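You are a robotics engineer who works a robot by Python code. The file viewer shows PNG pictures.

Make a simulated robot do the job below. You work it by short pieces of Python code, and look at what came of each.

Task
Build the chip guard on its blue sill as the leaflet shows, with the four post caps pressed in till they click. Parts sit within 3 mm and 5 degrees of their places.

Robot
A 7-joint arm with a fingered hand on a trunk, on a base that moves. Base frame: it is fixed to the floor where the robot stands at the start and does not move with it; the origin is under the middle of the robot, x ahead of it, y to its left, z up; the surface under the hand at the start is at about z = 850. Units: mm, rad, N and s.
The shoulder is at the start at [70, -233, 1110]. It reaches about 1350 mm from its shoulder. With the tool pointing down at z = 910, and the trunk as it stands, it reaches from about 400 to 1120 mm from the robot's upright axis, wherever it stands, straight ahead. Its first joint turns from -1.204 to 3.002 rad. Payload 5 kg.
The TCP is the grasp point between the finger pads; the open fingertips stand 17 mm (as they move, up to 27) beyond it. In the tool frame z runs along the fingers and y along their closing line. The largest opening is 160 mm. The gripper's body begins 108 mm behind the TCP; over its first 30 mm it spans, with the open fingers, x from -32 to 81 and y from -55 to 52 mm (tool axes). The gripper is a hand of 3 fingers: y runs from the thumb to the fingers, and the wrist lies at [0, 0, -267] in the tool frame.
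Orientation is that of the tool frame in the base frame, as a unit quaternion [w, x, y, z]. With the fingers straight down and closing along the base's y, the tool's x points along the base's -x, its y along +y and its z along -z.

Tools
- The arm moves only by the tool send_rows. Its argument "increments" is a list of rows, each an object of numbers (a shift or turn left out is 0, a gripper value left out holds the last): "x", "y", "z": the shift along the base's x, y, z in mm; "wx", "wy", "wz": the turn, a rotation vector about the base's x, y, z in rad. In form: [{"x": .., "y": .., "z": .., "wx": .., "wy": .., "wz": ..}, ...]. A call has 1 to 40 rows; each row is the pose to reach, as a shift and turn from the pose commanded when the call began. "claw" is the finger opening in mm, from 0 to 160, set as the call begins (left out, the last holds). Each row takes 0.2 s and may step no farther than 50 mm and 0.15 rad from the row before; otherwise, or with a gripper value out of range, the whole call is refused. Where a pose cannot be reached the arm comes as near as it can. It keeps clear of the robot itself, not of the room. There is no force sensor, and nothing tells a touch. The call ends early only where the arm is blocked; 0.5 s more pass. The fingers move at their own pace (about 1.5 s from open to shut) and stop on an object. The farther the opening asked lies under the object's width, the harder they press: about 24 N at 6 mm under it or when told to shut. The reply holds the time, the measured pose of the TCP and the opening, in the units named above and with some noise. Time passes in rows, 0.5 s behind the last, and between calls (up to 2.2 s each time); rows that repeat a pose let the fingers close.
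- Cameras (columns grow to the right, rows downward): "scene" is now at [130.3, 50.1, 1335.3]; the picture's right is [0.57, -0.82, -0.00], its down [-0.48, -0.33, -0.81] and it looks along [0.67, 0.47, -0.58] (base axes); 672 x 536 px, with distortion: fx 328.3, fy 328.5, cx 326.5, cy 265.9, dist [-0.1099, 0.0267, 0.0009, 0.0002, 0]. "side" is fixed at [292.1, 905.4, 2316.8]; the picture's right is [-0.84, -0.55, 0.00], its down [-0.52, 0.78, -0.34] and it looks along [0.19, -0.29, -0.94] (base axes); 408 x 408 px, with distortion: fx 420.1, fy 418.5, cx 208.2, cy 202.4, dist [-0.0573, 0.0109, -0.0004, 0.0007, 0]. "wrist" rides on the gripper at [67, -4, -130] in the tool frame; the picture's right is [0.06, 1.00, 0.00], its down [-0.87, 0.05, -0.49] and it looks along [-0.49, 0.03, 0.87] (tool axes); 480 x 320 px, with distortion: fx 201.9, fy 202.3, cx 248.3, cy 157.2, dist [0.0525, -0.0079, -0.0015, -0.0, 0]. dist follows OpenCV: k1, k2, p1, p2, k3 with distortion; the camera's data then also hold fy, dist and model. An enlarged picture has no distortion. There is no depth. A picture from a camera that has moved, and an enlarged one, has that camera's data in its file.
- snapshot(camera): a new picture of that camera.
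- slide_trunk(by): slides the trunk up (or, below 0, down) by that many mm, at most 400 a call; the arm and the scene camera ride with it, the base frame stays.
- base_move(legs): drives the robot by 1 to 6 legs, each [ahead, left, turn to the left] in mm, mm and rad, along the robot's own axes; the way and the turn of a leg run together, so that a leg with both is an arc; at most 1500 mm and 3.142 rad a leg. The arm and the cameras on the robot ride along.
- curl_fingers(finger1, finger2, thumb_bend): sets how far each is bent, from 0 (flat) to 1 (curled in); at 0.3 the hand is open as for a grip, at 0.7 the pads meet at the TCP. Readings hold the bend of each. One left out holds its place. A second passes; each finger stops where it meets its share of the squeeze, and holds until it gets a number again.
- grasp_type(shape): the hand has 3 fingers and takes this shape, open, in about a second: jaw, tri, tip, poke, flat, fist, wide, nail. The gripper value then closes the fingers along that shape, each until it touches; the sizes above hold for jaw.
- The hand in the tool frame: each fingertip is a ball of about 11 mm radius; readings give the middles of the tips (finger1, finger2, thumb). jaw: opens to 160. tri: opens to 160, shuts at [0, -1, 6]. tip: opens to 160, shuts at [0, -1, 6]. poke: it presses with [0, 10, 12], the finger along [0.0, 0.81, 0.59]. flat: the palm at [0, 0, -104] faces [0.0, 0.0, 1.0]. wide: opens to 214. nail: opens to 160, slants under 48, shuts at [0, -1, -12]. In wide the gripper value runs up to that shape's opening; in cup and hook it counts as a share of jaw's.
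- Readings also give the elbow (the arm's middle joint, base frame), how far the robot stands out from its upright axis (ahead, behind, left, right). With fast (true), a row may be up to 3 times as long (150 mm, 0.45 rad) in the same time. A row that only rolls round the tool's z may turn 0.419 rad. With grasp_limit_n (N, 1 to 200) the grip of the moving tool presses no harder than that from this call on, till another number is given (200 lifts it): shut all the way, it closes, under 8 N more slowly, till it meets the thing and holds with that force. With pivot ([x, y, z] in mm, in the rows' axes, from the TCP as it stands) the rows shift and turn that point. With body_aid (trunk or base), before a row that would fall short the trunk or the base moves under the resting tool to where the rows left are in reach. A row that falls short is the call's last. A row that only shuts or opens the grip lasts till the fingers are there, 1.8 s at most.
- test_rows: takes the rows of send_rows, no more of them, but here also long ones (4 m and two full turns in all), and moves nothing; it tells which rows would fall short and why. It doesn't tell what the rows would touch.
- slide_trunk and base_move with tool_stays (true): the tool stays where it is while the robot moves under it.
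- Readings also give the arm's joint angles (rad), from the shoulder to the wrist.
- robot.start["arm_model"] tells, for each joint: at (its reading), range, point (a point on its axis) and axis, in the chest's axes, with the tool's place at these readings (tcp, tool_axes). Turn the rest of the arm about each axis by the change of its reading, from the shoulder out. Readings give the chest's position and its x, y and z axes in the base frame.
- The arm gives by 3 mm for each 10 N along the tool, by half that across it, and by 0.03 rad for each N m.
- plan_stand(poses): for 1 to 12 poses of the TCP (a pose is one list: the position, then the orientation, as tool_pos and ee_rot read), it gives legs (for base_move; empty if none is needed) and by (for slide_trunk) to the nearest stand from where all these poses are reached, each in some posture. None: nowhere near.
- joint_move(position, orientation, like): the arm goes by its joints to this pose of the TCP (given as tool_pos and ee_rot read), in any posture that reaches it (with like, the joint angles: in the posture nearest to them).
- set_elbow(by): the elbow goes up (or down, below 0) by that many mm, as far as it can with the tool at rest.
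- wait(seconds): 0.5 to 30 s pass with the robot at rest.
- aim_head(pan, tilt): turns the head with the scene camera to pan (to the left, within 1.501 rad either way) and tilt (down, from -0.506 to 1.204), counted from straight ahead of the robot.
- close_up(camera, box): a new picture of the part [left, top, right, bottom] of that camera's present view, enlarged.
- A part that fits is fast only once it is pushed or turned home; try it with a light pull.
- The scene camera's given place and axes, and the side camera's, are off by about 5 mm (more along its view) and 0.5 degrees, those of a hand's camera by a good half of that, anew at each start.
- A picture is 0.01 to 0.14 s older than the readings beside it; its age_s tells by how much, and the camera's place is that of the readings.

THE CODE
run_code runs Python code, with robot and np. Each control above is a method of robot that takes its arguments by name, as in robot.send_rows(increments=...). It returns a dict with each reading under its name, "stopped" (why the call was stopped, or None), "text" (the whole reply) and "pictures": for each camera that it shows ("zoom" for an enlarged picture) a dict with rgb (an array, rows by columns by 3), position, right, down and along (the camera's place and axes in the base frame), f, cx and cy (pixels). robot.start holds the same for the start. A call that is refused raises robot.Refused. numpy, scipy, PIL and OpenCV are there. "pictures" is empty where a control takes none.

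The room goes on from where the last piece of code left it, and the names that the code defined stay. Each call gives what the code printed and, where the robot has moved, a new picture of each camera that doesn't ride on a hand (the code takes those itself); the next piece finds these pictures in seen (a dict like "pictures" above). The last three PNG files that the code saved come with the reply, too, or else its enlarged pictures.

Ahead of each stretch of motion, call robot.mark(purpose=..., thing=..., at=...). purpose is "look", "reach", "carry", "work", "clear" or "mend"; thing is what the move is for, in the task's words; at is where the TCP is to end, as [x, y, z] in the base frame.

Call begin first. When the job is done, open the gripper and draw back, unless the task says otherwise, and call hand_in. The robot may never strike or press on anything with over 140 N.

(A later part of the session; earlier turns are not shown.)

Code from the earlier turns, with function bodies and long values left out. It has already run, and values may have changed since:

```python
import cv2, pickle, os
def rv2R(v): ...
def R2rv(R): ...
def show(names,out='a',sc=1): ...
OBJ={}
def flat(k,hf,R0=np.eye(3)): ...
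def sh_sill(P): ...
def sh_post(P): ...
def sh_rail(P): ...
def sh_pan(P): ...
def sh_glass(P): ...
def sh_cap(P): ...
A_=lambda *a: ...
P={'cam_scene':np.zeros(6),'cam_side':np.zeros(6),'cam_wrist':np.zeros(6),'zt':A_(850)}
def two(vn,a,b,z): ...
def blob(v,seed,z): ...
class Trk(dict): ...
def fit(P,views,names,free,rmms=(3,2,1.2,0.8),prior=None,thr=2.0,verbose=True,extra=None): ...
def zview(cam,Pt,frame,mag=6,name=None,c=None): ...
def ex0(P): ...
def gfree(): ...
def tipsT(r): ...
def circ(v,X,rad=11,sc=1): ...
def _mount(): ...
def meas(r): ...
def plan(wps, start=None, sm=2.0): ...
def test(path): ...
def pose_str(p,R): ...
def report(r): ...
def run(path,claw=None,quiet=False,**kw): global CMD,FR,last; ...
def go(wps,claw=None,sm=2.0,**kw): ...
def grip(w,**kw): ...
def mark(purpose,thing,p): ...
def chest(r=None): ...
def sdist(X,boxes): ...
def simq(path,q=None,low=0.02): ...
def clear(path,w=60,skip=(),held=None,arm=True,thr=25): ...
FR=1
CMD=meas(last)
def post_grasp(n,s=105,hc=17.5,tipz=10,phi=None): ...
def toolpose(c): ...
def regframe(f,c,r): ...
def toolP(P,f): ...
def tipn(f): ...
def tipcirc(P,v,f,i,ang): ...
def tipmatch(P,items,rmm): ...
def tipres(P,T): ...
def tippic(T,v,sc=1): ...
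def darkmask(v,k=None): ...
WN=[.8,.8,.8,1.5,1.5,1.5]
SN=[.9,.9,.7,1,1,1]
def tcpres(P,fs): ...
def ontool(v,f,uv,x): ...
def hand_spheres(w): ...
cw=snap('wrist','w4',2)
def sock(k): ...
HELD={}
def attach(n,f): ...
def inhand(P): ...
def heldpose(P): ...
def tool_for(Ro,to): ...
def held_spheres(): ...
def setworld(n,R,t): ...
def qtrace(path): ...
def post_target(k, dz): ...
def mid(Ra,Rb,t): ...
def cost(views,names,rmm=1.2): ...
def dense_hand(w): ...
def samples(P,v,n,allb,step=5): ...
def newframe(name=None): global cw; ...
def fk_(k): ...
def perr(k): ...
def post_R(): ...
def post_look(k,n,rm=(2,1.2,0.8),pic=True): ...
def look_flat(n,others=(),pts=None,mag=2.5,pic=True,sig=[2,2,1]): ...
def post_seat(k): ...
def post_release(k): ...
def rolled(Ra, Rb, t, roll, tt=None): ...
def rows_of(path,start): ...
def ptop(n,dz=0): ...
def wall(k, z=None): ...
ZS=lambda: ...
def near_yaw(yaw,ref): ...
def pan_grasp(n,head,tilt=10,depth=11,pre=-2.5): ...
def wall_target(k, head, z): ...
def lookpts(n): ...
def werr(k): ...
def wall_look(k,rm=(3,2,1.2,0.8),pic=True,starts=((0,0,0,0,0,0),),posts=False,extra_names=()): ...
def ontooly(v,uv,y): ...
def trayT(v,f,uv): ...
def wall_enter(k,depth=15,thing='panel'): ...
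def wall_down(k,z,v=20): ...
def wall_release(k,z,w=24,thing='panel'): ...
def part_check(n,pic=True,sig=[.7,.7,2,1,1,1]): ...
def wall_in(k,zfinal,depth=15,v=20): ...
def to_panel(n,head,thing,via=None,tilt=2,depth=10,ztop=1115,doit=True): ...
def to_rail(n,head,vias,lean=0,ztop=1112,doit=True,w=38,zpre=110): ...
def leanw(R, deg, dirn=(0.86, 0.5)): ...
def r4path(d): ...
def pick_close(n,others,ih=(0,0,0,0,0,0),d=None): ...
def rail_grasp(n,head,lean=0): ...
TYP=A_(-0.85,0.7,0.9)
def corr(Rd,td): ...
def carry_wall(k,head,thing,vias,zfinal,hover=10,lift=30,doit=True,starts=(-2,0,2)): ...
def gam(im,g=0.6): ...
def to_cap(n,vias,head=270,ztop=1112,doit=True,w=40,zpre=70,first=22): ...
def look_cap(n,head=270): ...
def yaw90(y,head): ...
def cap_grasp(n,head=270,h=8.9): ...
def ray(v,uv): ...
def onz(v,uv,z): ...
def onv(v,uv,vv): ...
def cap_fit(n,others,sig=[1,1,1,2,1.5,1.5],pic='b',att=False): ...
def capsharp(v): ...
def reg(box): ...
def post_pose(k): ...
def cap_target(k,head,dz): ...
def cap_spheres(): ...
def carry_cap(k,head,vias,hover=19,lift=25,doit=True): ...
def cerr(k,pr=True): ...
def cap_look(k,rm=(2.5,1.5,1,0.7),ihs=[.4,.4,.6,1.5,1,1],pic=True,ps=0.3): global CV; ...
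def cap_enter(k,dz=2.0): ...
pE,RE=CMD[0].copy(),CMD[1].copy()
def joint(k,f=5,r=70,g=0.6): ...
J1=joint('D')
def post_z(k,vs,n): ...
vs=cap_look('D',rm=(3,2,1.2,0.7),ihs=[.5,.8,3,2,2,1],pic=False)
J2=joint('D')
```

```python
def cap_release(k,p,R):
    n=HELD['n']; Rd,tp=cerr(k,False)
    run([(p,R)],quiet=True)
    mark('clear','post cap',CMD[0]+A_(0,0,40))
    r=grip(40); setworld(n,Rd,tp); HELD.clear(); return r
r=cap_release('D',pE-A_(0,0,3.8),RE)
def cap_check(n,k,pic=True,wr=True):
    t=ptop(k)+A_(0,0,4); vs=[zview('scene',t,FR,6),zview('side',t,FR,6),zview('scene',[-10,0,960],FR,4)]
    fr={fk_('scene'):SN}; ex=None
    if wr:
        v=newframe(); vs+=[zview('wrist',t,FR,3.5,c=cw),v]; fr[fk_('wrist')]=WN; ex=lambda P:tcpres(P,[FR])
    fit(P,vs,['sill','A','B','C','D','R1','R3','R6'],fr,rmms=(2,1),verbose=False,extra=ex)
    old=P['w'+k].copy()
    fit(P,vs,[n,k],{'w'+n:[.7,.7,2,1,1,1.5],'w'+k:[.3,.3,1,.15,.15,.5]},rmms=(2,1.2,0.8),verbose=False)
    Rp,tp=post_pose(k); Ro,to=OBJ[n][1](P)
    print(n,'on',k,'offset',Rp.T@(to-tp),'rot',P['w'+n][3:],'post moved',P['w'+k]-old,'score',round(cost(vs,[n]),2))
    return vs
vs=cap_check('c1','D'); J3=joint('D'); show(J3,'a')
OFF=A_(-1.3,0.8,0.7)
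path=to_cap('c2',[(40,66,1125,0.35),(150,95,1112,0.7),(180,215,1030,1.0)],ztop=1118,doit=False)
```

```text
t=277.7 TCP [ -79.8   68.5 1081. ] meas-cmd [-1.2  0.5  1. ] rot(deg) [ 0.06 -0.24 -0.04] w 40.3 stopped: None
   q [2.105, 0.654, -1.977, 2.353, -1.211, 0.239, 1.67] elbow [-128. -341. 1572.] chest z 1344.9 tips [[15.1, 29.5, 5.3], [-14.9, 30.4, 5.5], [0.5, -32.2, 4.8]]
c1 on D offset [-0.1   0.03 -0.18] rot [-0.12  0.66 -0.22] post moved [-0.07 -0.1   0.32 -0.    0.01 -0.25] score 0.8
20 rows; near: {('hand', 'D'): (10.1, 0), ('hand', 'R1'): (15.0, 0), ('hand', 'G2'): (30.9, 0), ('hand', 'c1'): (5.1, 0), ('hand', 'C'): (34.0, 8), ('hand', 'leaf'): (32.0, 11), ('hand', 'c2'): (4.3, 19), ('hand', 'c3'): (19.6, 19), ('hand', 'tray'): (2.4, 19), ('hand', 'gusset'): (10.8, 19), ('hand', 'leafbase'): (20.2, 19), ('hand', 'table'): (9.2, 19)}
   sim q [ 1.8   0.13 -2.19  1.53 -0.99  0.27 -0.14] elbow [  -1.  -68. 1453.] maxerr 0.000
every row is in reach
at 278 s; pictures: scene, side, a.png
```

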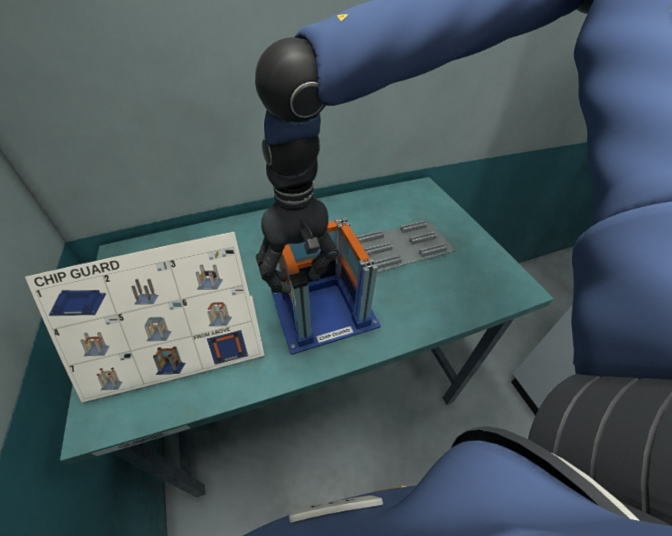

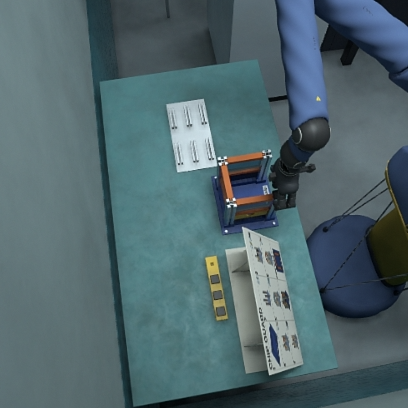

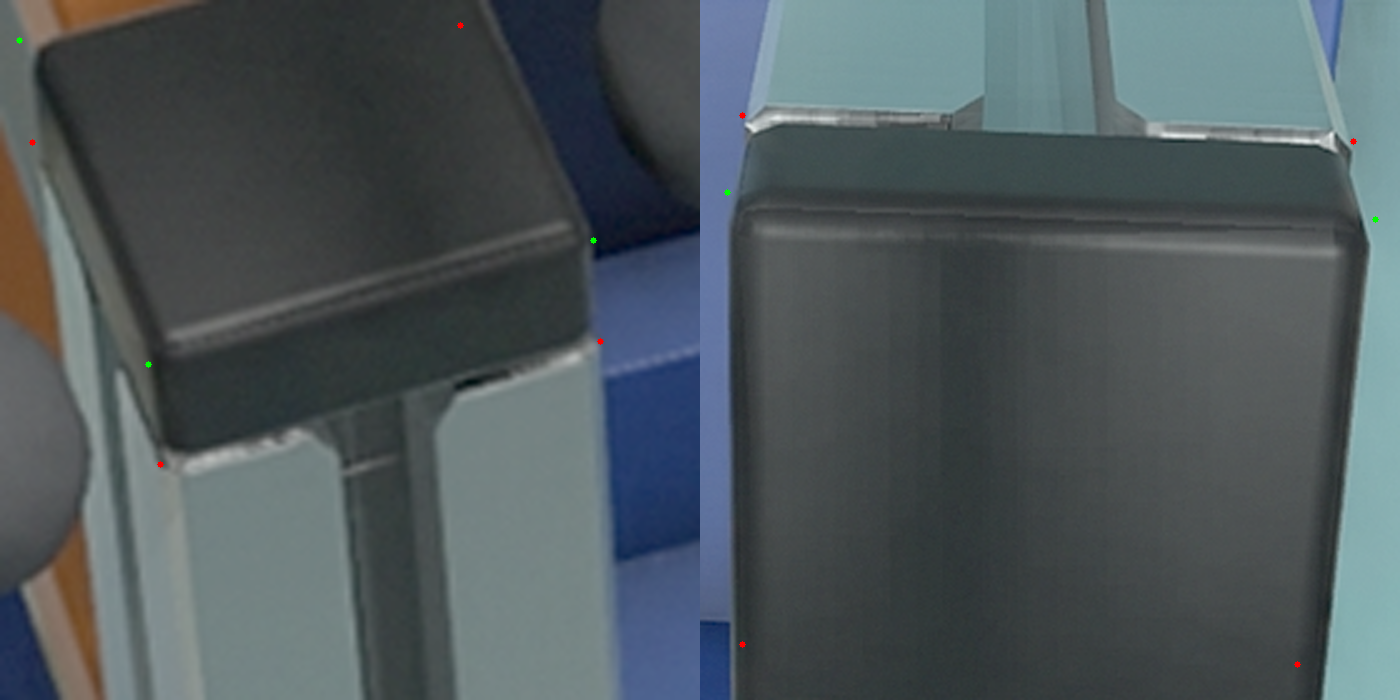

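```python
path=to_cap('c2',[(40,66,1125,0.35),(150,95,1112,0.7),(180,215,1030,1.0)],ztop=1118)
```

```text
20 rows; near: {('hand', 'D'): (10.1, 0), ('hand', 'R1'): (15.0, 0), ('hand', 'G2'): (30.9, 0), ('hand', 'c1'): (5.1, 0), ('hand', 'C'): (34.0, 8), ('hand', 'leaf'): (32.0, 11), ('hand', 'c2'): (4.3, 19), ('hand', 'c3'): (19.6, 19), ('hand', 'tray'): (2.4, 19), ('hand', 'gusset'): (10.8, 19), ('hand', 'leafbase'): (20.2, 19), ('hand', 'table'): (9.2, 19)}
   sim q [ 1.8   0.13 -2.19  1.53 -0.99  0.27 -0.14] elbow [  -1.  -68. 1453.] maxerr 0.000
every row is in reach
t=282.2 TCP [154.7 269.7 878.3] meas-cmd [-0.5  1.6 -0.4] rot(deg) [0.23 0.02 0.08] w 40.6 stopped: None
   q [1.813, 0.136, -2.19, 1.56, -0.986, 0.262, -0.127] elbow [  -2.  -72. 1461.] chest z 1344.5 tips [[15.1, 29.5, 5.3], [-14.9, 30.4, 5.5], [0.5, -32.2, 4.8]]
n 528 med 0.55
  fr_wrist_107 [-0.94 -1.03 -0.54 -0.75  0.2   0.57] +- [0.3  0.35 0.3  1.77 1.78 1.47]
  c2 [154.1  269.14   0.85] +- [0.12 0.19 0.14]
moved [-0.15  0.24 -0.01] tool-cmd [-0.8   0.38  0.76] [0.23 0.03 0.17] score 0.83
tool - grasp [ 0.64 -0.65  0.06] rot [0.23 0.03 0.19]
at 282 s; pictures: scene, side, a.png
```

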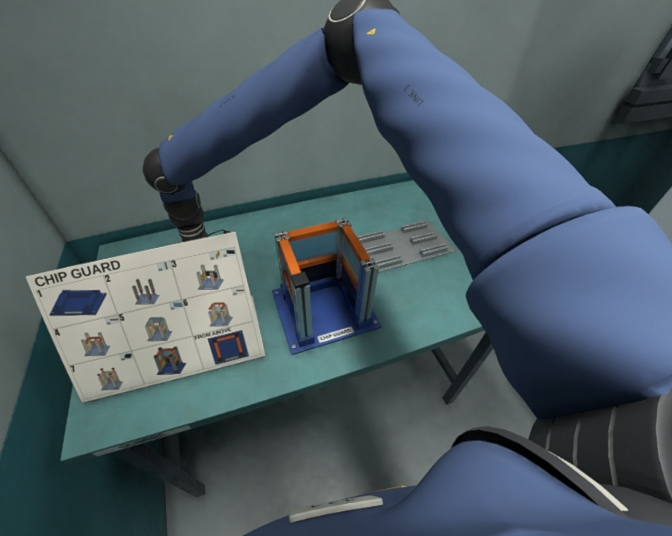

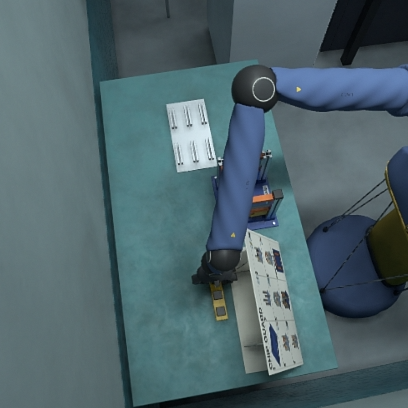

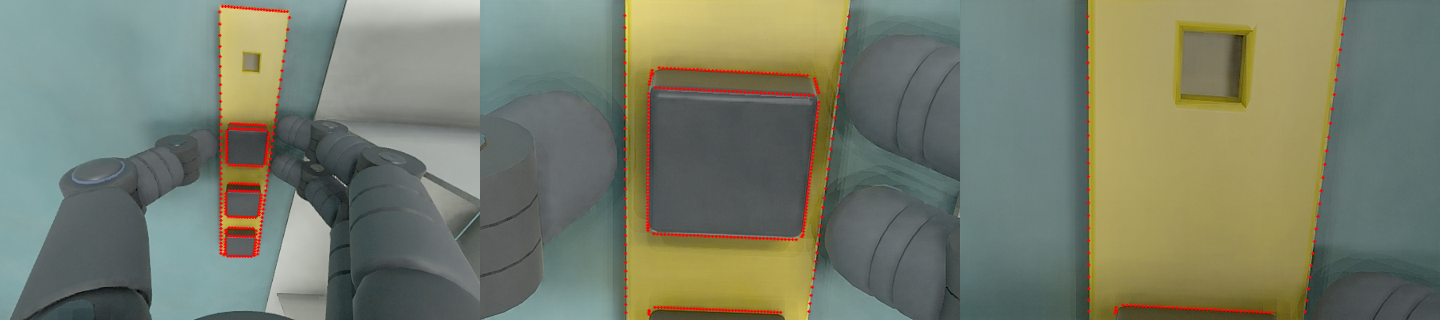

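```python
tg=(CMD[0]+A_(-0.4,0.55,-0.3),CMD[1])
r=run([tg]*3,0,grasp_limit_n=8)
vs=cap_fit('c2',['c3','c4','tray'],sig=[1,1,0.4,0.5,0.3,1.5],att=True)
print('tool',toolP(P,FR)[0])
path=carry_cap('A',180,[(172,235,-110,0.03),(155,100,10,0.3),(50,-5,24,0.65)],doit=False)
```

```text
t=283.5 TCP [152.8 270.  879.2] meas-cmd [-1.9  1.3  0.8] rot(deg) [ 0.23  0.02 -0.02] w 26.6 stopped: None
   q [1.815, 0.136, -2.19, 1.562, -0.986, 0.262, -0.126] elbow [  -2.  -72. 1461.] chest z 1344.5 tips [[15.3, 25.0, 6.0], [-15.2, 23.5, 6.7], [0.0, -24.2, 5.1]]
n 162 med 0.47
  ih [-0.24  0.93  0.2  -0.05  0.12  1.21] +- [0.17 0.12 0.35 0.49 0.29 0.51]
score 0.82 top centre in tool [-0.06  0.39  4.88] up in tool (deg) [-0.38  1.17] tips [[15.3, 25.0, 6.0], [-15.2, 23.5, 6.7], [0.0, -24.2, 5.1]] w 26.6
tool [153.65 269.27 879.7 ]
22 rows; near: {('hand', 'leafbase'): (25.4, 0), ('hand', 'c3'): (16.6, 1), ('hand', 'tray'): (-2.4, 0), ('hand', 'gusset'): (12.2, 0), ('hand', 'table'): (9.7, 0), ('held', 'c3'): (25.3, 1), ('held', 'tray'): (-11.7, 1), ('held', 'table'): (0.1, 0), ('hand', 'leaf'): (27.3, 9), ('hand', 'C'): (33.4, 12), ('held', 'C'): (28.0, 13), ('held', 'R6'): (28.9, 14), ('hand', 'R3'): (21.9, 21), ('held', 'R3'): (8.3, 21), ('hand', 'A'): (17.1, 21), ('held', 'A'): (5.1, 21), ('held', 'G3'): (21.5, 21)}
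   sim q [ 2.23  0.97 -2.09  2.36 -1.32  0.27  1.33] elbow [-247. -477. 1540.] maxerr 0.000
every row is in reach
at 284 s; pictures: scene, side, b.png
```

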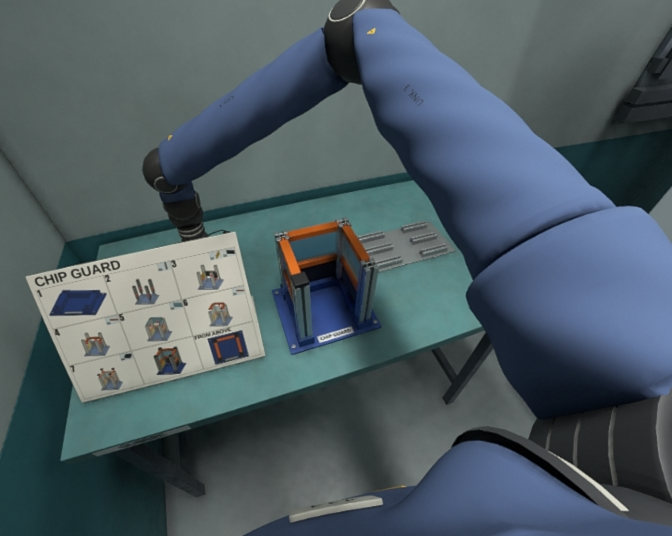

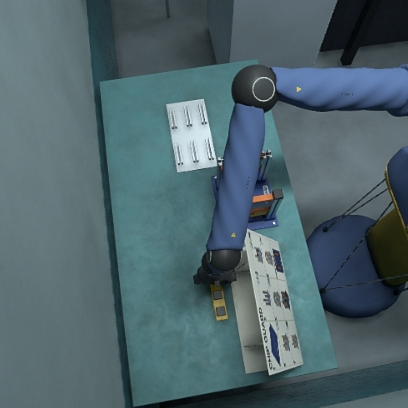

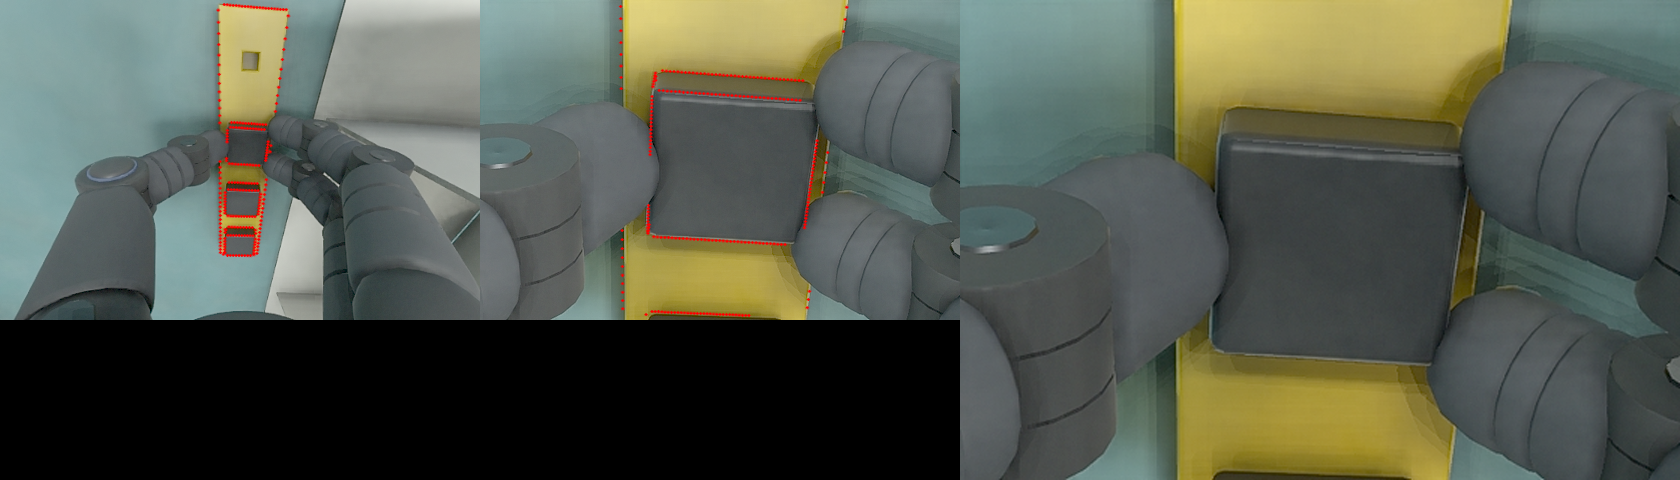

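```python
path=carry_cap('A',180,[(172,235,-110,0.03),(155,100,10,0.3),(50,-5,24,0.65)],hover=17)
vs=cap_look('A',ihs=[.4,.4,.6,1.2,0.6,1])
```

```text
22 rows; near: {('hand', 'leafbase'): (25.4, 0), ('hand', 'c3'): (16.6, 1), ('hand', 'tray'): (-2.4, 0), ('hand', 'gusset'): (12.2, 0), ('hand', 'table'): (9.7, 0), ('held', 'c3'): (25.3, 1), ('held', 'tray'): (-11.7, 1), ('held', 'table'): (0.1, 0), ('hand', 'leaf'): (27.3, 9), ('hand', 'C'): (31.4, 12), ('held', 'C'): (26.4, 13), ('held', 'R6'): (26.9, 14), ('hand', 'R3'): (20.1, 21), ('held', 'R3'): (6.6, 21), ('hand', 'A'): (15.3, 21), ('held', 'A'): (3.1, 21), ('held', 'G3'): (19.5, 21)}
   sim q [ 2.22  0.97 -2.1   2.36 -1.32  0.27  1.33] elbow [-246. -477. 1539.] maxerr 0.000
every row is in reach
t=288.4 TCP [ -79.3  -80.9 1098.8] meas-cmd [-2.6  1.4  1.1] rot(deg) [0.04 0.07 0.12] w 27.0 stopped: None
   q [2.234, 0.955, -2.098, 2.372, -1.311, 0.276, 1.353] elbow [-247. -472. 1544.] chest z 1344.3 tips [[15.2, 23.7, 5.4], [-15.2, 23.5, 6.7], [0.0, -24.2, 5.1]]
n 3392 med 0.53
  ih [-0.29  0.76  0.45  0.17  0.59  1.37] +- [0.17 0.13 0.33 0.92 0.45 0.51]
  fr_wrist_109 [-0.6  -0.48  0.34  1.6  -0.93 -0.49] +- [0.22 0.24 0.26 0.94 0.87 0.99]
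  fr_scene_109 [-0.46  0.33  0.07 -0.46 -0.48 -0.05] +- [0.3  0.39 0.24 0.49 0.39 0.43]
cap underside vs post top [ 0.13  1.26 16.19] peg tip [0.11 1.35 6.19] rot [-0.15  0.56 -0.09]
tool-cmd [-2.08  0.98  0.34] score 0.79 cap top in tool [-0.13  0.22  5.13]
at 288 s; pictures: scene, side, a.png, b.png
```

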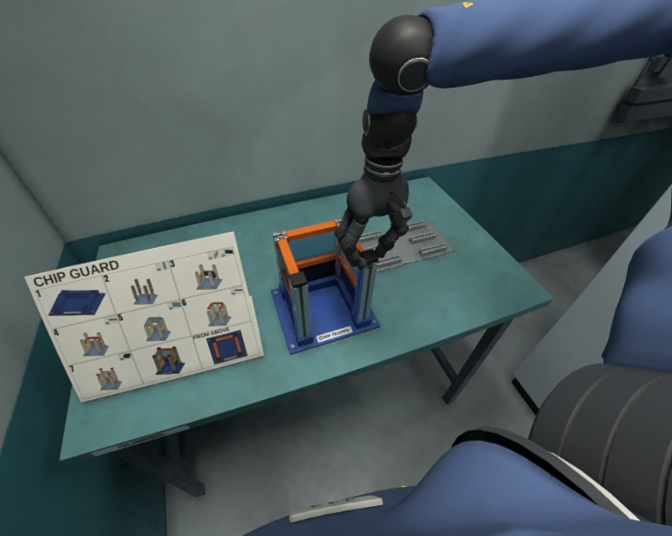

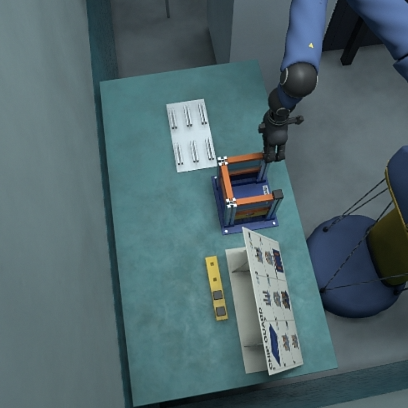

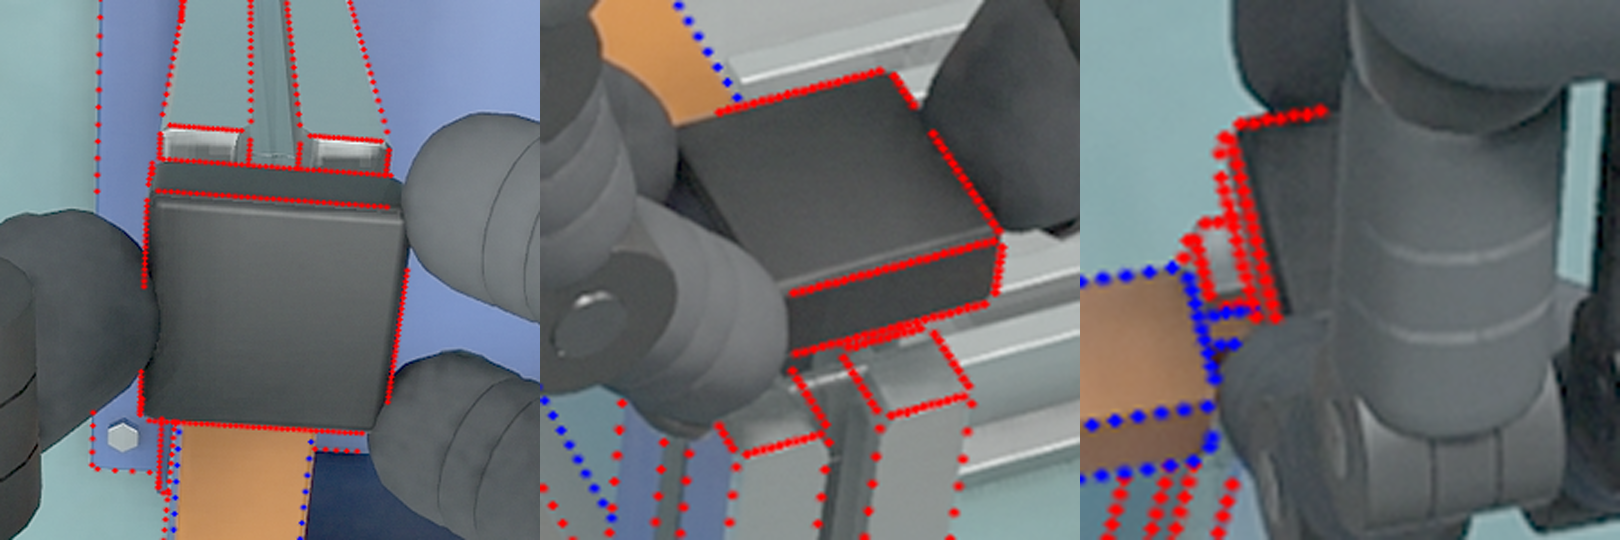

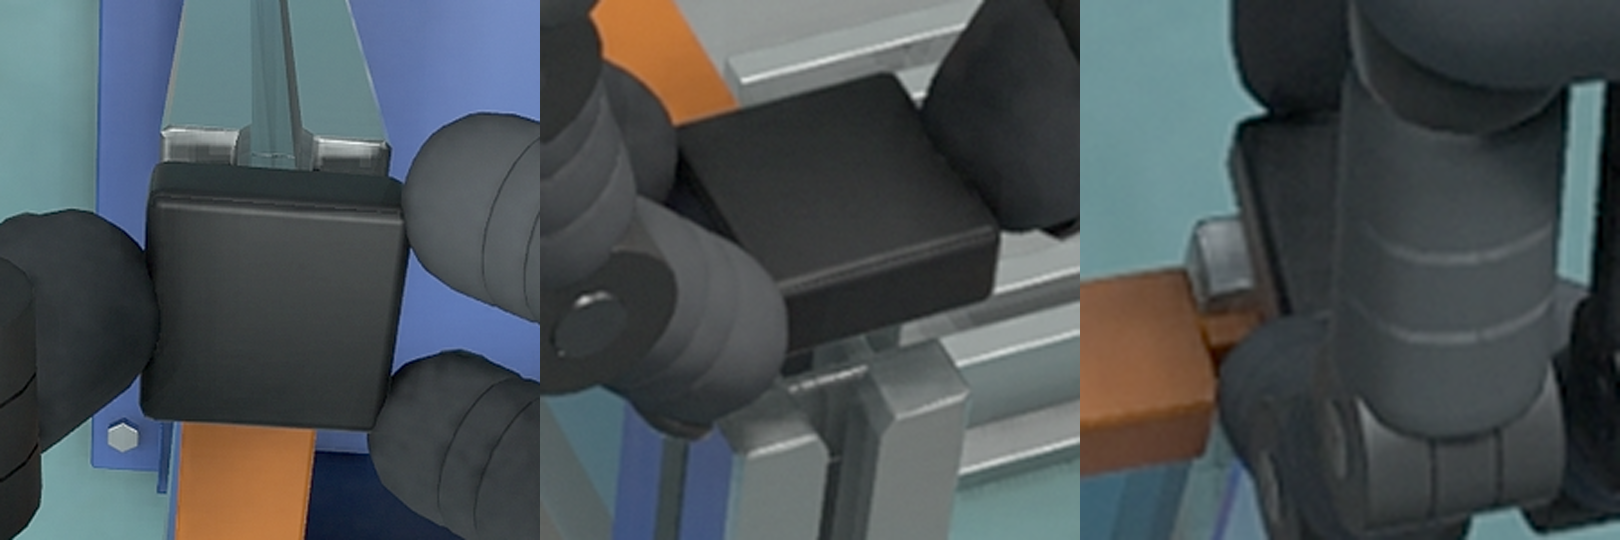

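```python
def cap_enter(k,dz=2.0):
    Rd,tp=cerr(k,False); Ro,to=heldpose(P); p,R=toolP(P,HELD['f']); rv=R2rv(Rd@Ro.T)*A_(0.5,0.5,1); D=rv2R(rv); Z=Rd[:,2]
    e=np.clip((p-CMD[0])-TYP,-1.5,1.5)*A_(0.3,0.3,0.3)
    pc=CMD[0]+(D@(p-to)+tp-p)+e; Rc=D@CMD[1]
    return go([(pc+Z*13,Rc,2),(pc+Z*dz,Rc,4)],sm=1.0)
r=cap_enter('A',2.5); vs=cap_look('A',ihs=[.5,.5,1.5,1.5,0.7,1])
```

```text
t=289.9 TCP [ -77.3  -81.2 1084.9] meas-cmd [-1.4  1.1  1. ] rot(deg) [-0.23  0.18  0.03] w 27.0 stopped: None
   q [2.21, 0.955, -2.103, 2.372, -1.302, 0.243, 1.351] elbow [-242. -472. 1538.] chest z 1344.2 tips [[15.2, 23.7, 5.4], [-15.2, 23.5, 6.7], [0.1, -24.0, 4.1]]
n 3408 med 0.5
  ih [-0.46  0.79  0.8   0.45  1.09  1.39] +- [0.18 0.13 0.37 1.02 0.46 0.53]
  fr_wrist_110 [ 0.12  0.78  0.18  2.15 -0.1  -0.36] +- [0.2  0.23 0.24 0.92 0.78 0.94]
  fr_scene_110 [-0.44  0.37  0.21 -0.41 -0.54 -0.05] +- [0.3  0.4  0.23 0.5  0.4  0.43]
cap underside vs post top [-0.02 -1.26  2.36] peg tip [-0.11 -1.14 -7.63] rot [-0.53  0.66 -0.07]
tool-cmd [-0.57  0.94  0.72] score 0.81 cap top in tool [-0.3   0.26  5.48]
at 290 s; pictures: scene, side, a.png, b.png
```

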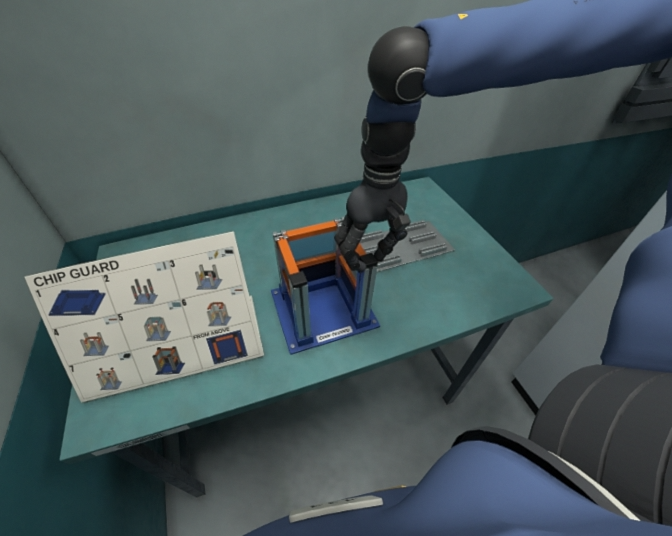

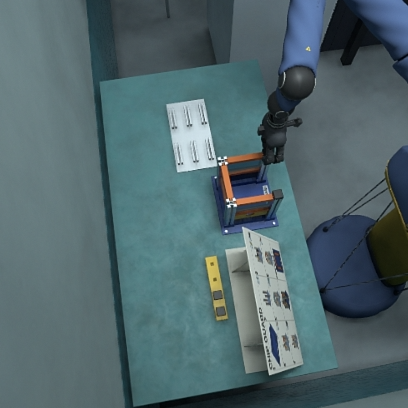

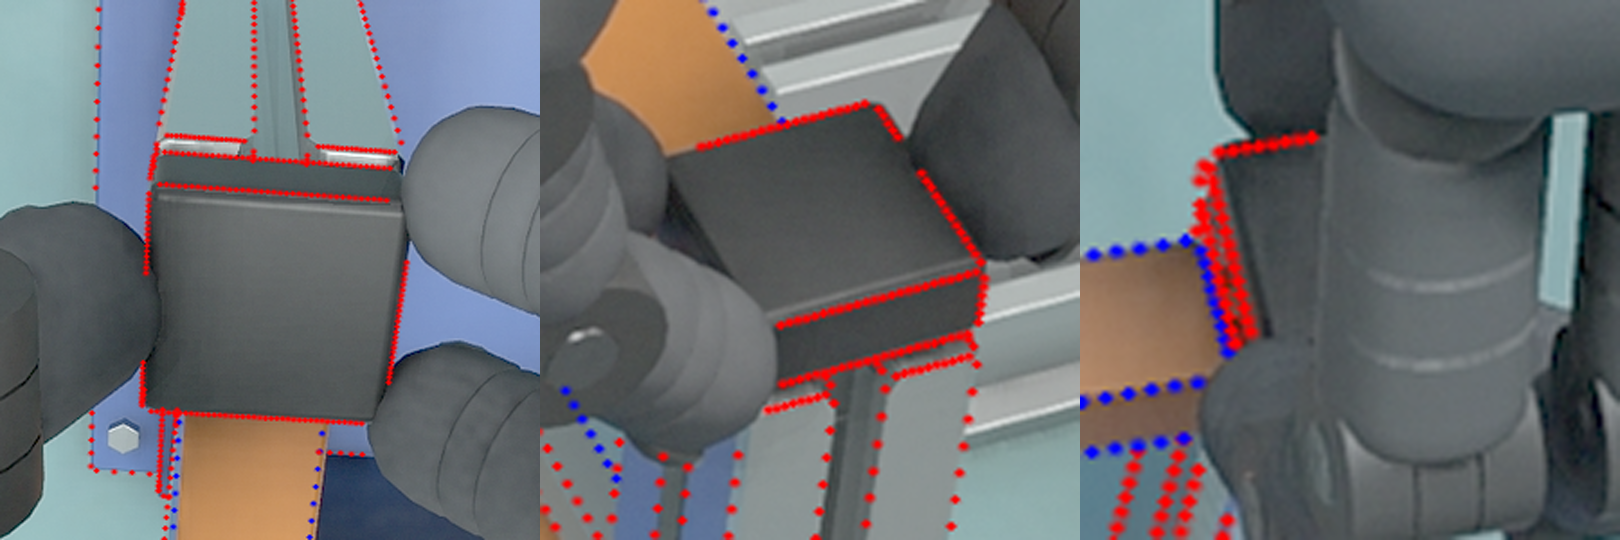

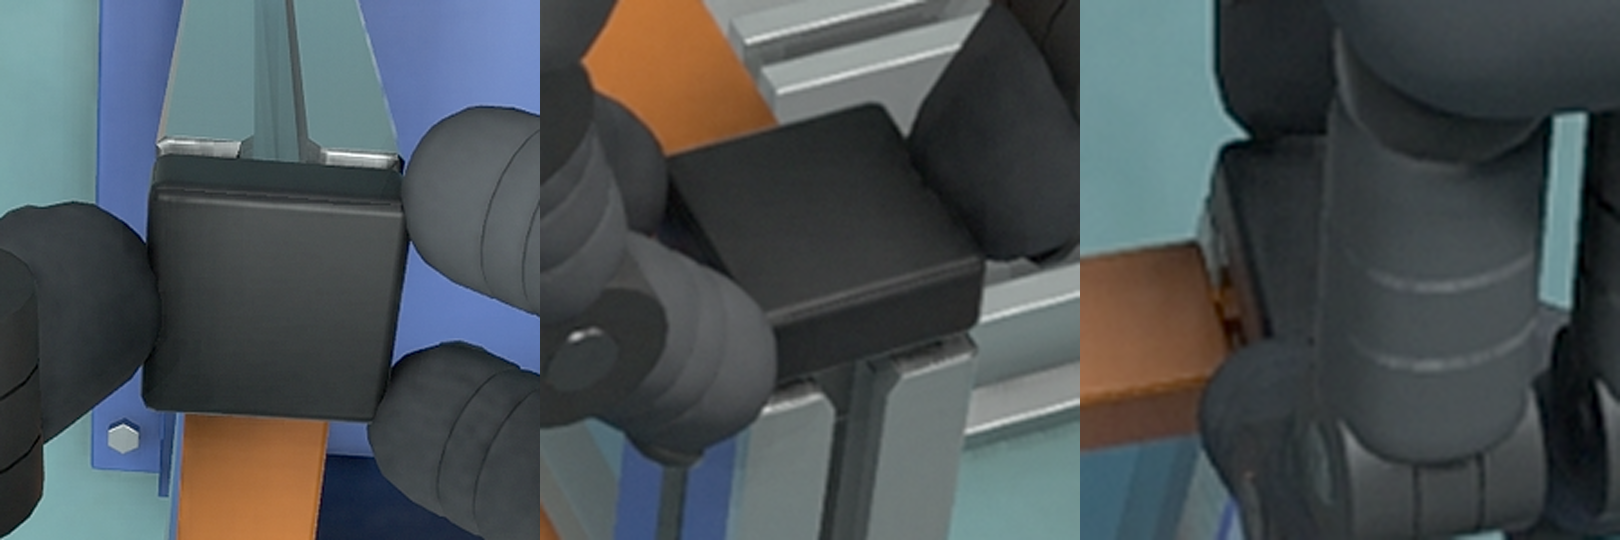

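```python
def cap_press(k,over=8.0,gain=0.8):
    global pE,RE,pN
    Rd,tp=cerr(k,False); Ro,to=heldpose(P); d=tp-to; gap=-d[2]
    mark('work','post cap',toolP(P,FR)[0]+d)
    pE=CMD[0]+gain*d*A_(1,1,0); RE=CMD[1].copy(); pN=pE-A_(0,0,gap)
    zs=np.r_[0.3,np.linspace(0.3,gap+over,6)[1:]]
    return run([(pE-A_(0,0,z),RE) for z in zs],0,grasp_limit_n=200)
r=cap_press('A',8.5)
vs=cap_look('A',rm=(3,2,1.2,0.7),ihs=[.5,.8,3,1,0.5,1],pic=False); post_z('A',vs,'c2'); J1=joint('A'); show(J1,'a')
```

```text
t=291.3 TCP [ -77.8  -81.7 1080.6] meas-cmd [-1.   0.6  7.6] rot(deg) [ 0.02 -0.16  0.07] w 27.4 stopped: None
   q [2.199, 0.958, -2.103, 2.374, -1.299, 0.227, 1.351] elbow [-243. -474. 1537.] chest z 1344.7 tips [[14.5, 23.1, 4.5], [-14.8, 21.8, 6.1], [-0.3, -23.1, 3.4]]
n 3372 med 0.5
  ih [-0.81  0.7  -0.21  0.38  1.23  1.45] +- [0.2  0.13 0.37 0.81 0.39 0.53]
  fr_wrist_111 [-0.71 -0.13  0.39  1.43  1.19 -0.87] +- [0.2  0.22 0.24 0.9  0.78 0.94]
  fr_scene_111 [-0.44  0.3   0.13 -0.37 -0.39  0.03] +- [0.31 0.39 0.23 0.49 0.4  0.42]
cap underside vs post top [ 0.16 -1.1  -0.87] peg tip [  0.12  -1.   -10.87] rot [-0.23  0.58  0.03]
tool-cmd [-0.1   1.15  7.33] score 0.83 cap top in tool [-0.65  0.17  4.46]
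post moved [-0.01 -0.12  2.01 -0.    0.02 -0.08]
cap underside vs post top [ 0.31 -1.09 -3.01] peg tip [  0.3   -0.97 -13.01] rot [-0.06  0.71  0.14]
at 291 s; pictures: scene, side, a.png
```

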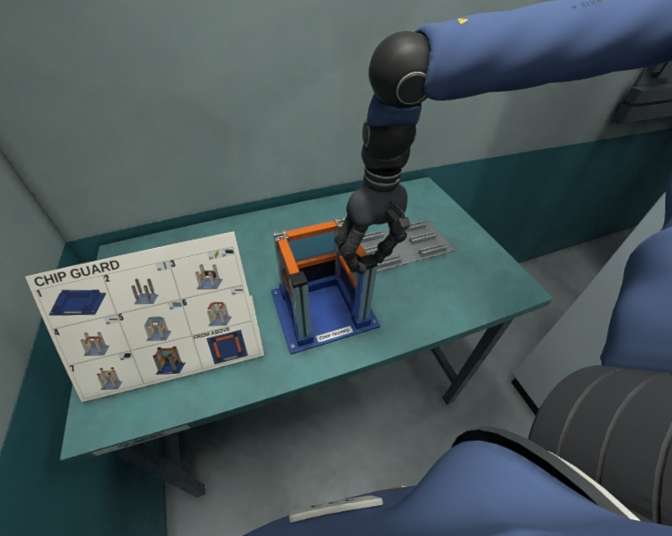

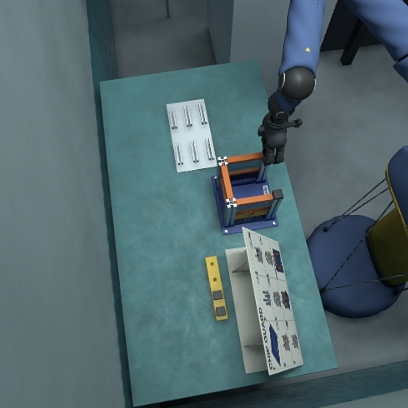

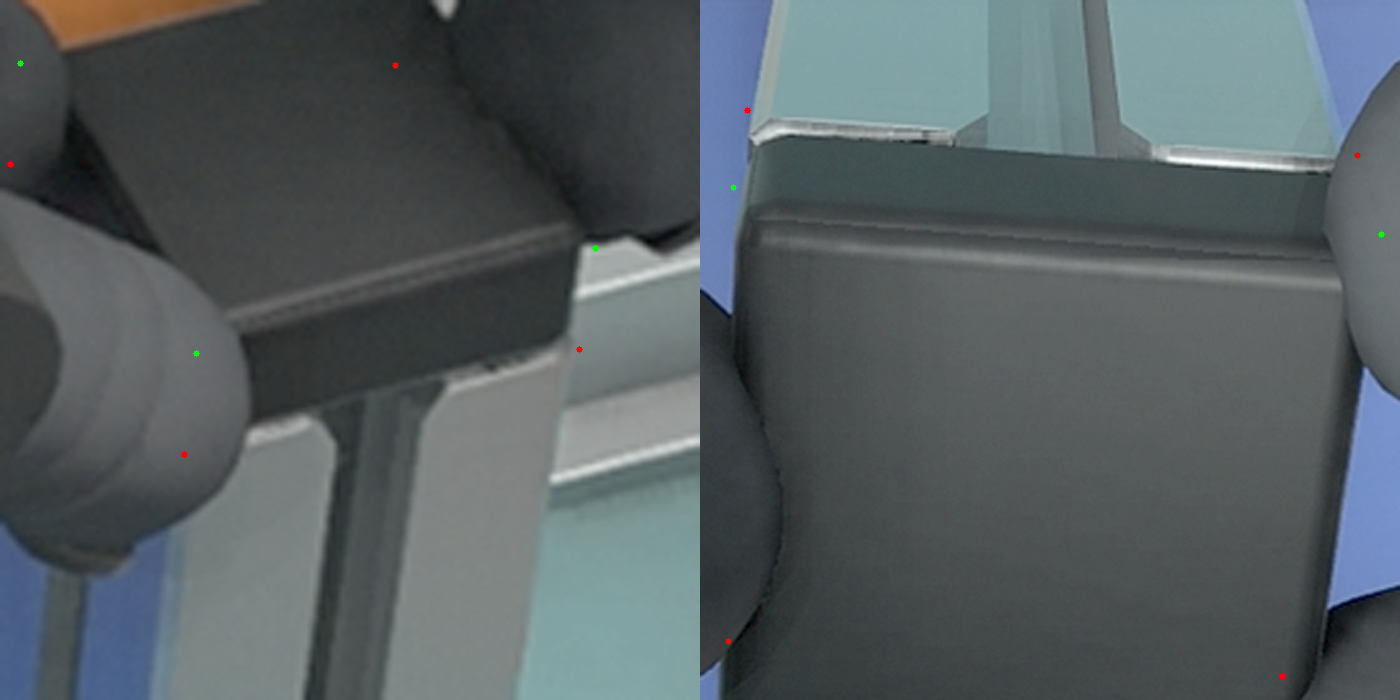

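```python
def cap_pull(k,up=2.6):
    z0=CMD[0][2]; z1=pN[2]+up
    r=run([(A_(pN[0],pN[1],z0+(z1-z0)*s),RE) for s in(0.4,0.78,1)])
    return r
r=cap_pull('A')
vs=cap_look('A',rm=(3,2,1.2,0.7),ihs=[.5,.8,3,1,0.5,1],pic=False); J2=joint('A'); show(J1,'a'); show(J2,'b')
```

```text
t=292.4 TCP [ -78.1  -82.5 1083. ] meas-cmd [-1.3 -0.2 -1.1] rot(deg) [-0.01  0.1   0.03] w 26.9 stopped: None
   q [2.211, 0.956, -2.11, 2.379, -1.297, 0.236, 1.354] elbow [-241. -475. 1538.] chest z 1345.8 tips [[14.5, 23.1, 4.5], [-14.8, 21.8, 6.1], [-0.3, -23.1, 3.4]]
n 3264 med 0.56
  ih [-0.75  0.55  0.88  0.14  1.25  1.53] +- [0.19 0.13 0.37 0.81 0.39 0.51]
  fr_wrist_112 [ 0.96 -0.87  0.36  0.34  1.08 -0.36] +- [0.23 0.21 0.24 0.87 0.85 0.98]
  fr_scene_112 [-0.71  0.19  0.78 -0.3  -0.75 -0.15] +- [0.32 0.4  0.26 0.5  0.41 0.43]
cap underside vs post top [-0.67  0.23  0.64] peg tip [-0.67  0.37 -9.36] rot [-0.04  0.77 -0.16]
tool-cmd [-1.34  0.39 -1.16] score 0.82 cap top in tool [-0.6   0.02  5.55]
at 292 s; pictures: scene, side, a.png, b.png
```

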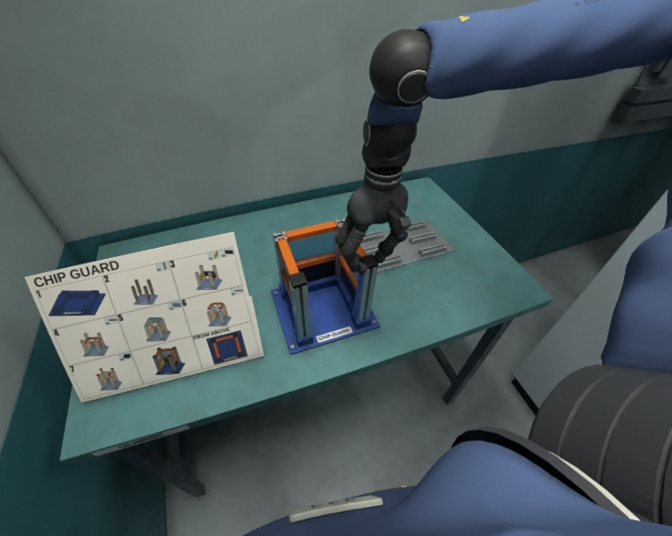

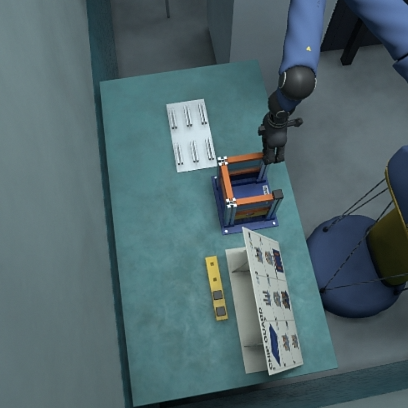

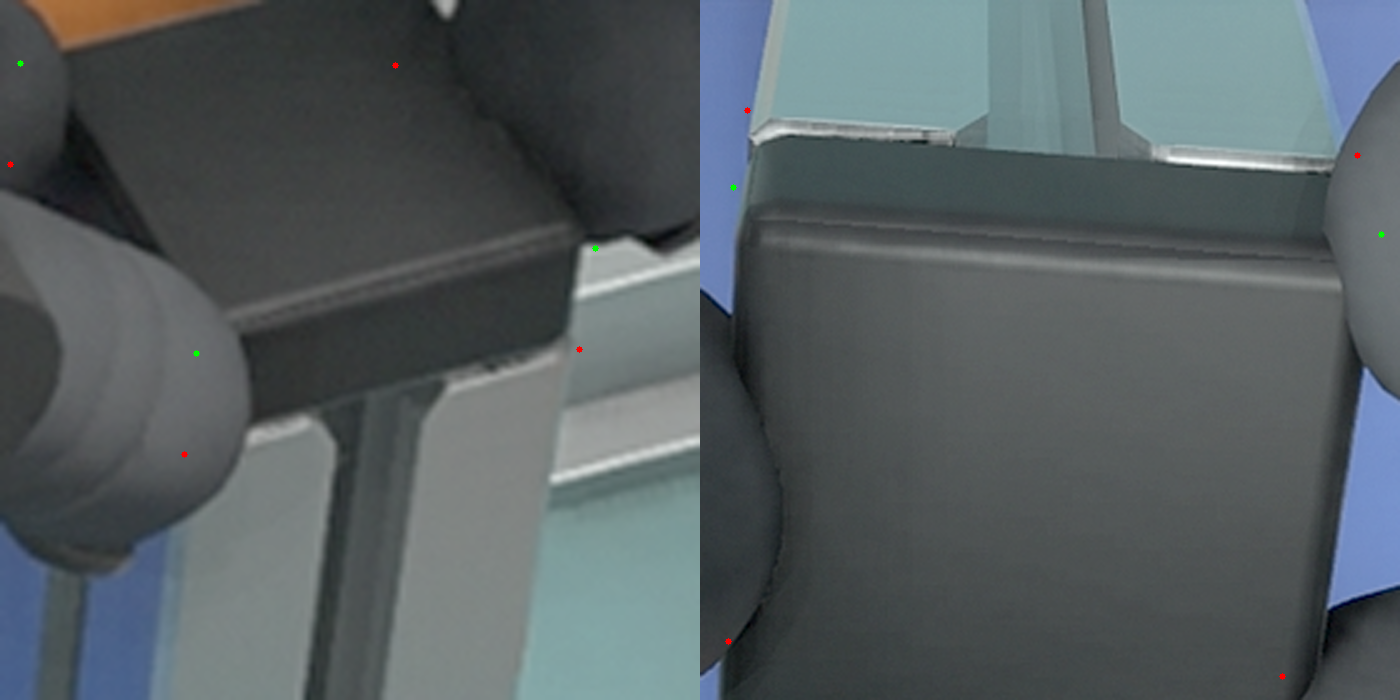

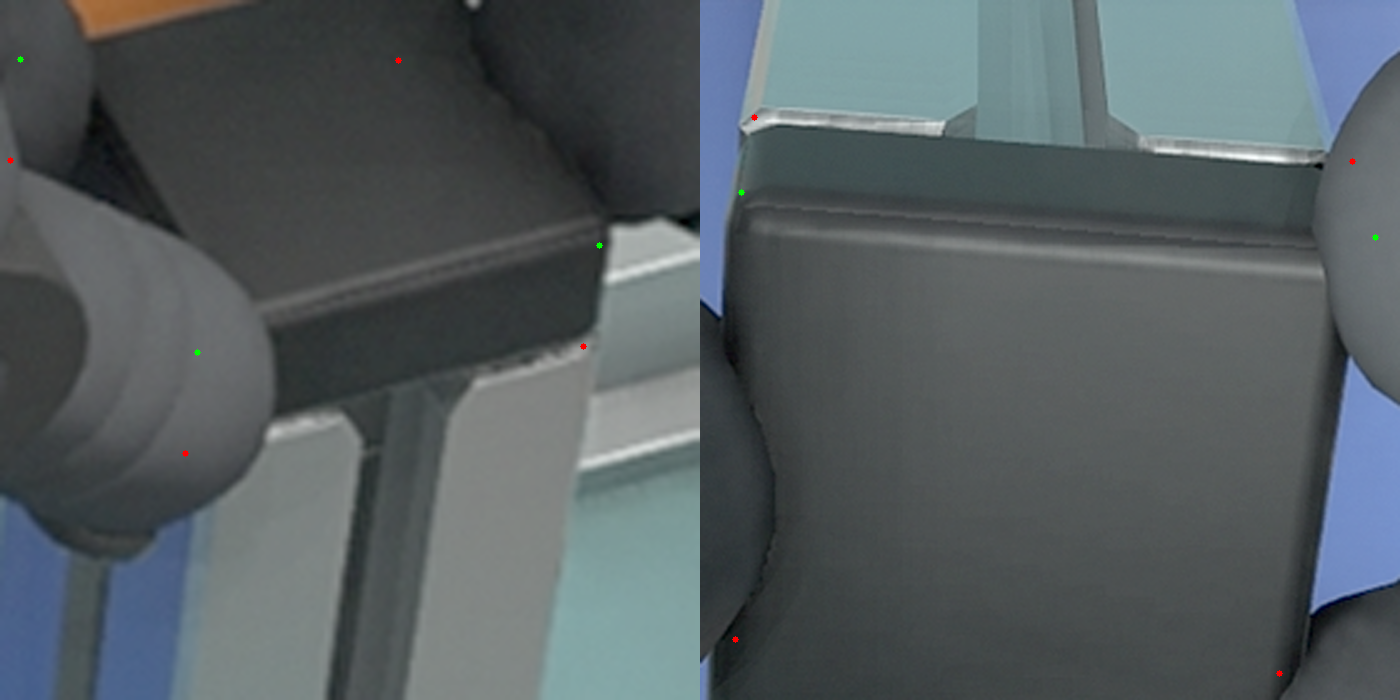

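```python
r=cap_release('A',pN-A_(0,0,1.0),RE)
vs=cap_check('c2','A'); J3=joint('A'); show(J3,'b')
OFF=A_(-1.0,0.5,0.85)
path=to_cap('c3',[(50,-5,1125,0.35),(155,100,1110,0.7),(182,260,1030,1.0)],ztop=1118,doit=False)
```

```text
t=294.2 TCP [ -78.   -81.7 1081.9] meas-cmd [-1.1  0.6  1.4] rot(deg) [ 0.06 -0.05  0.03] w 41.0 stopped: None
   q [2.206, 0.955, -2.11, 2.375, -1.295, 0.23, 1.354] elbow [-244. -473. 1536.] chest z 1345.9 tips [[15.4, 30.4, 5.9], [-14.1, 30.2, 5.7], [0.4, -31.2, 5.1]]
c2 on A offset [ 0.18 -0.38 -0.7 ] rot [-0.26  0.84 -0.43] post moved [-0.13 -0.23  0.76 -0.    0.1  -0.43] score 0.82
21 rows; near: {('hand', 'A'): (9.7, 0), ('hand', 'R3'): (16.0, 0), ('hand', 'G3'): (30.5, 0), ('hand', 'c2'): (4.3, 0), ('hand', 'C'): (32.6, 8), ('hand', 'leaf'): (32.2, 11), ('hand', 'c3'): (4.6, 20), ('hand', 'c4'): (19.3, 20), ('hand', 'tray'): (2.3, 20), ('hand', 'leafbase'): (19.8, 20), ('hand', 'table'): (9.0, 20)}
   sim q [ 1.79  0.04 -2.18  1.46 -1.    0.3  -0.11] elbow [   2.  -20. 1446.] maxerr 0.000
every row is in reach
at 294 s; pictures: scene, side, b.png
```

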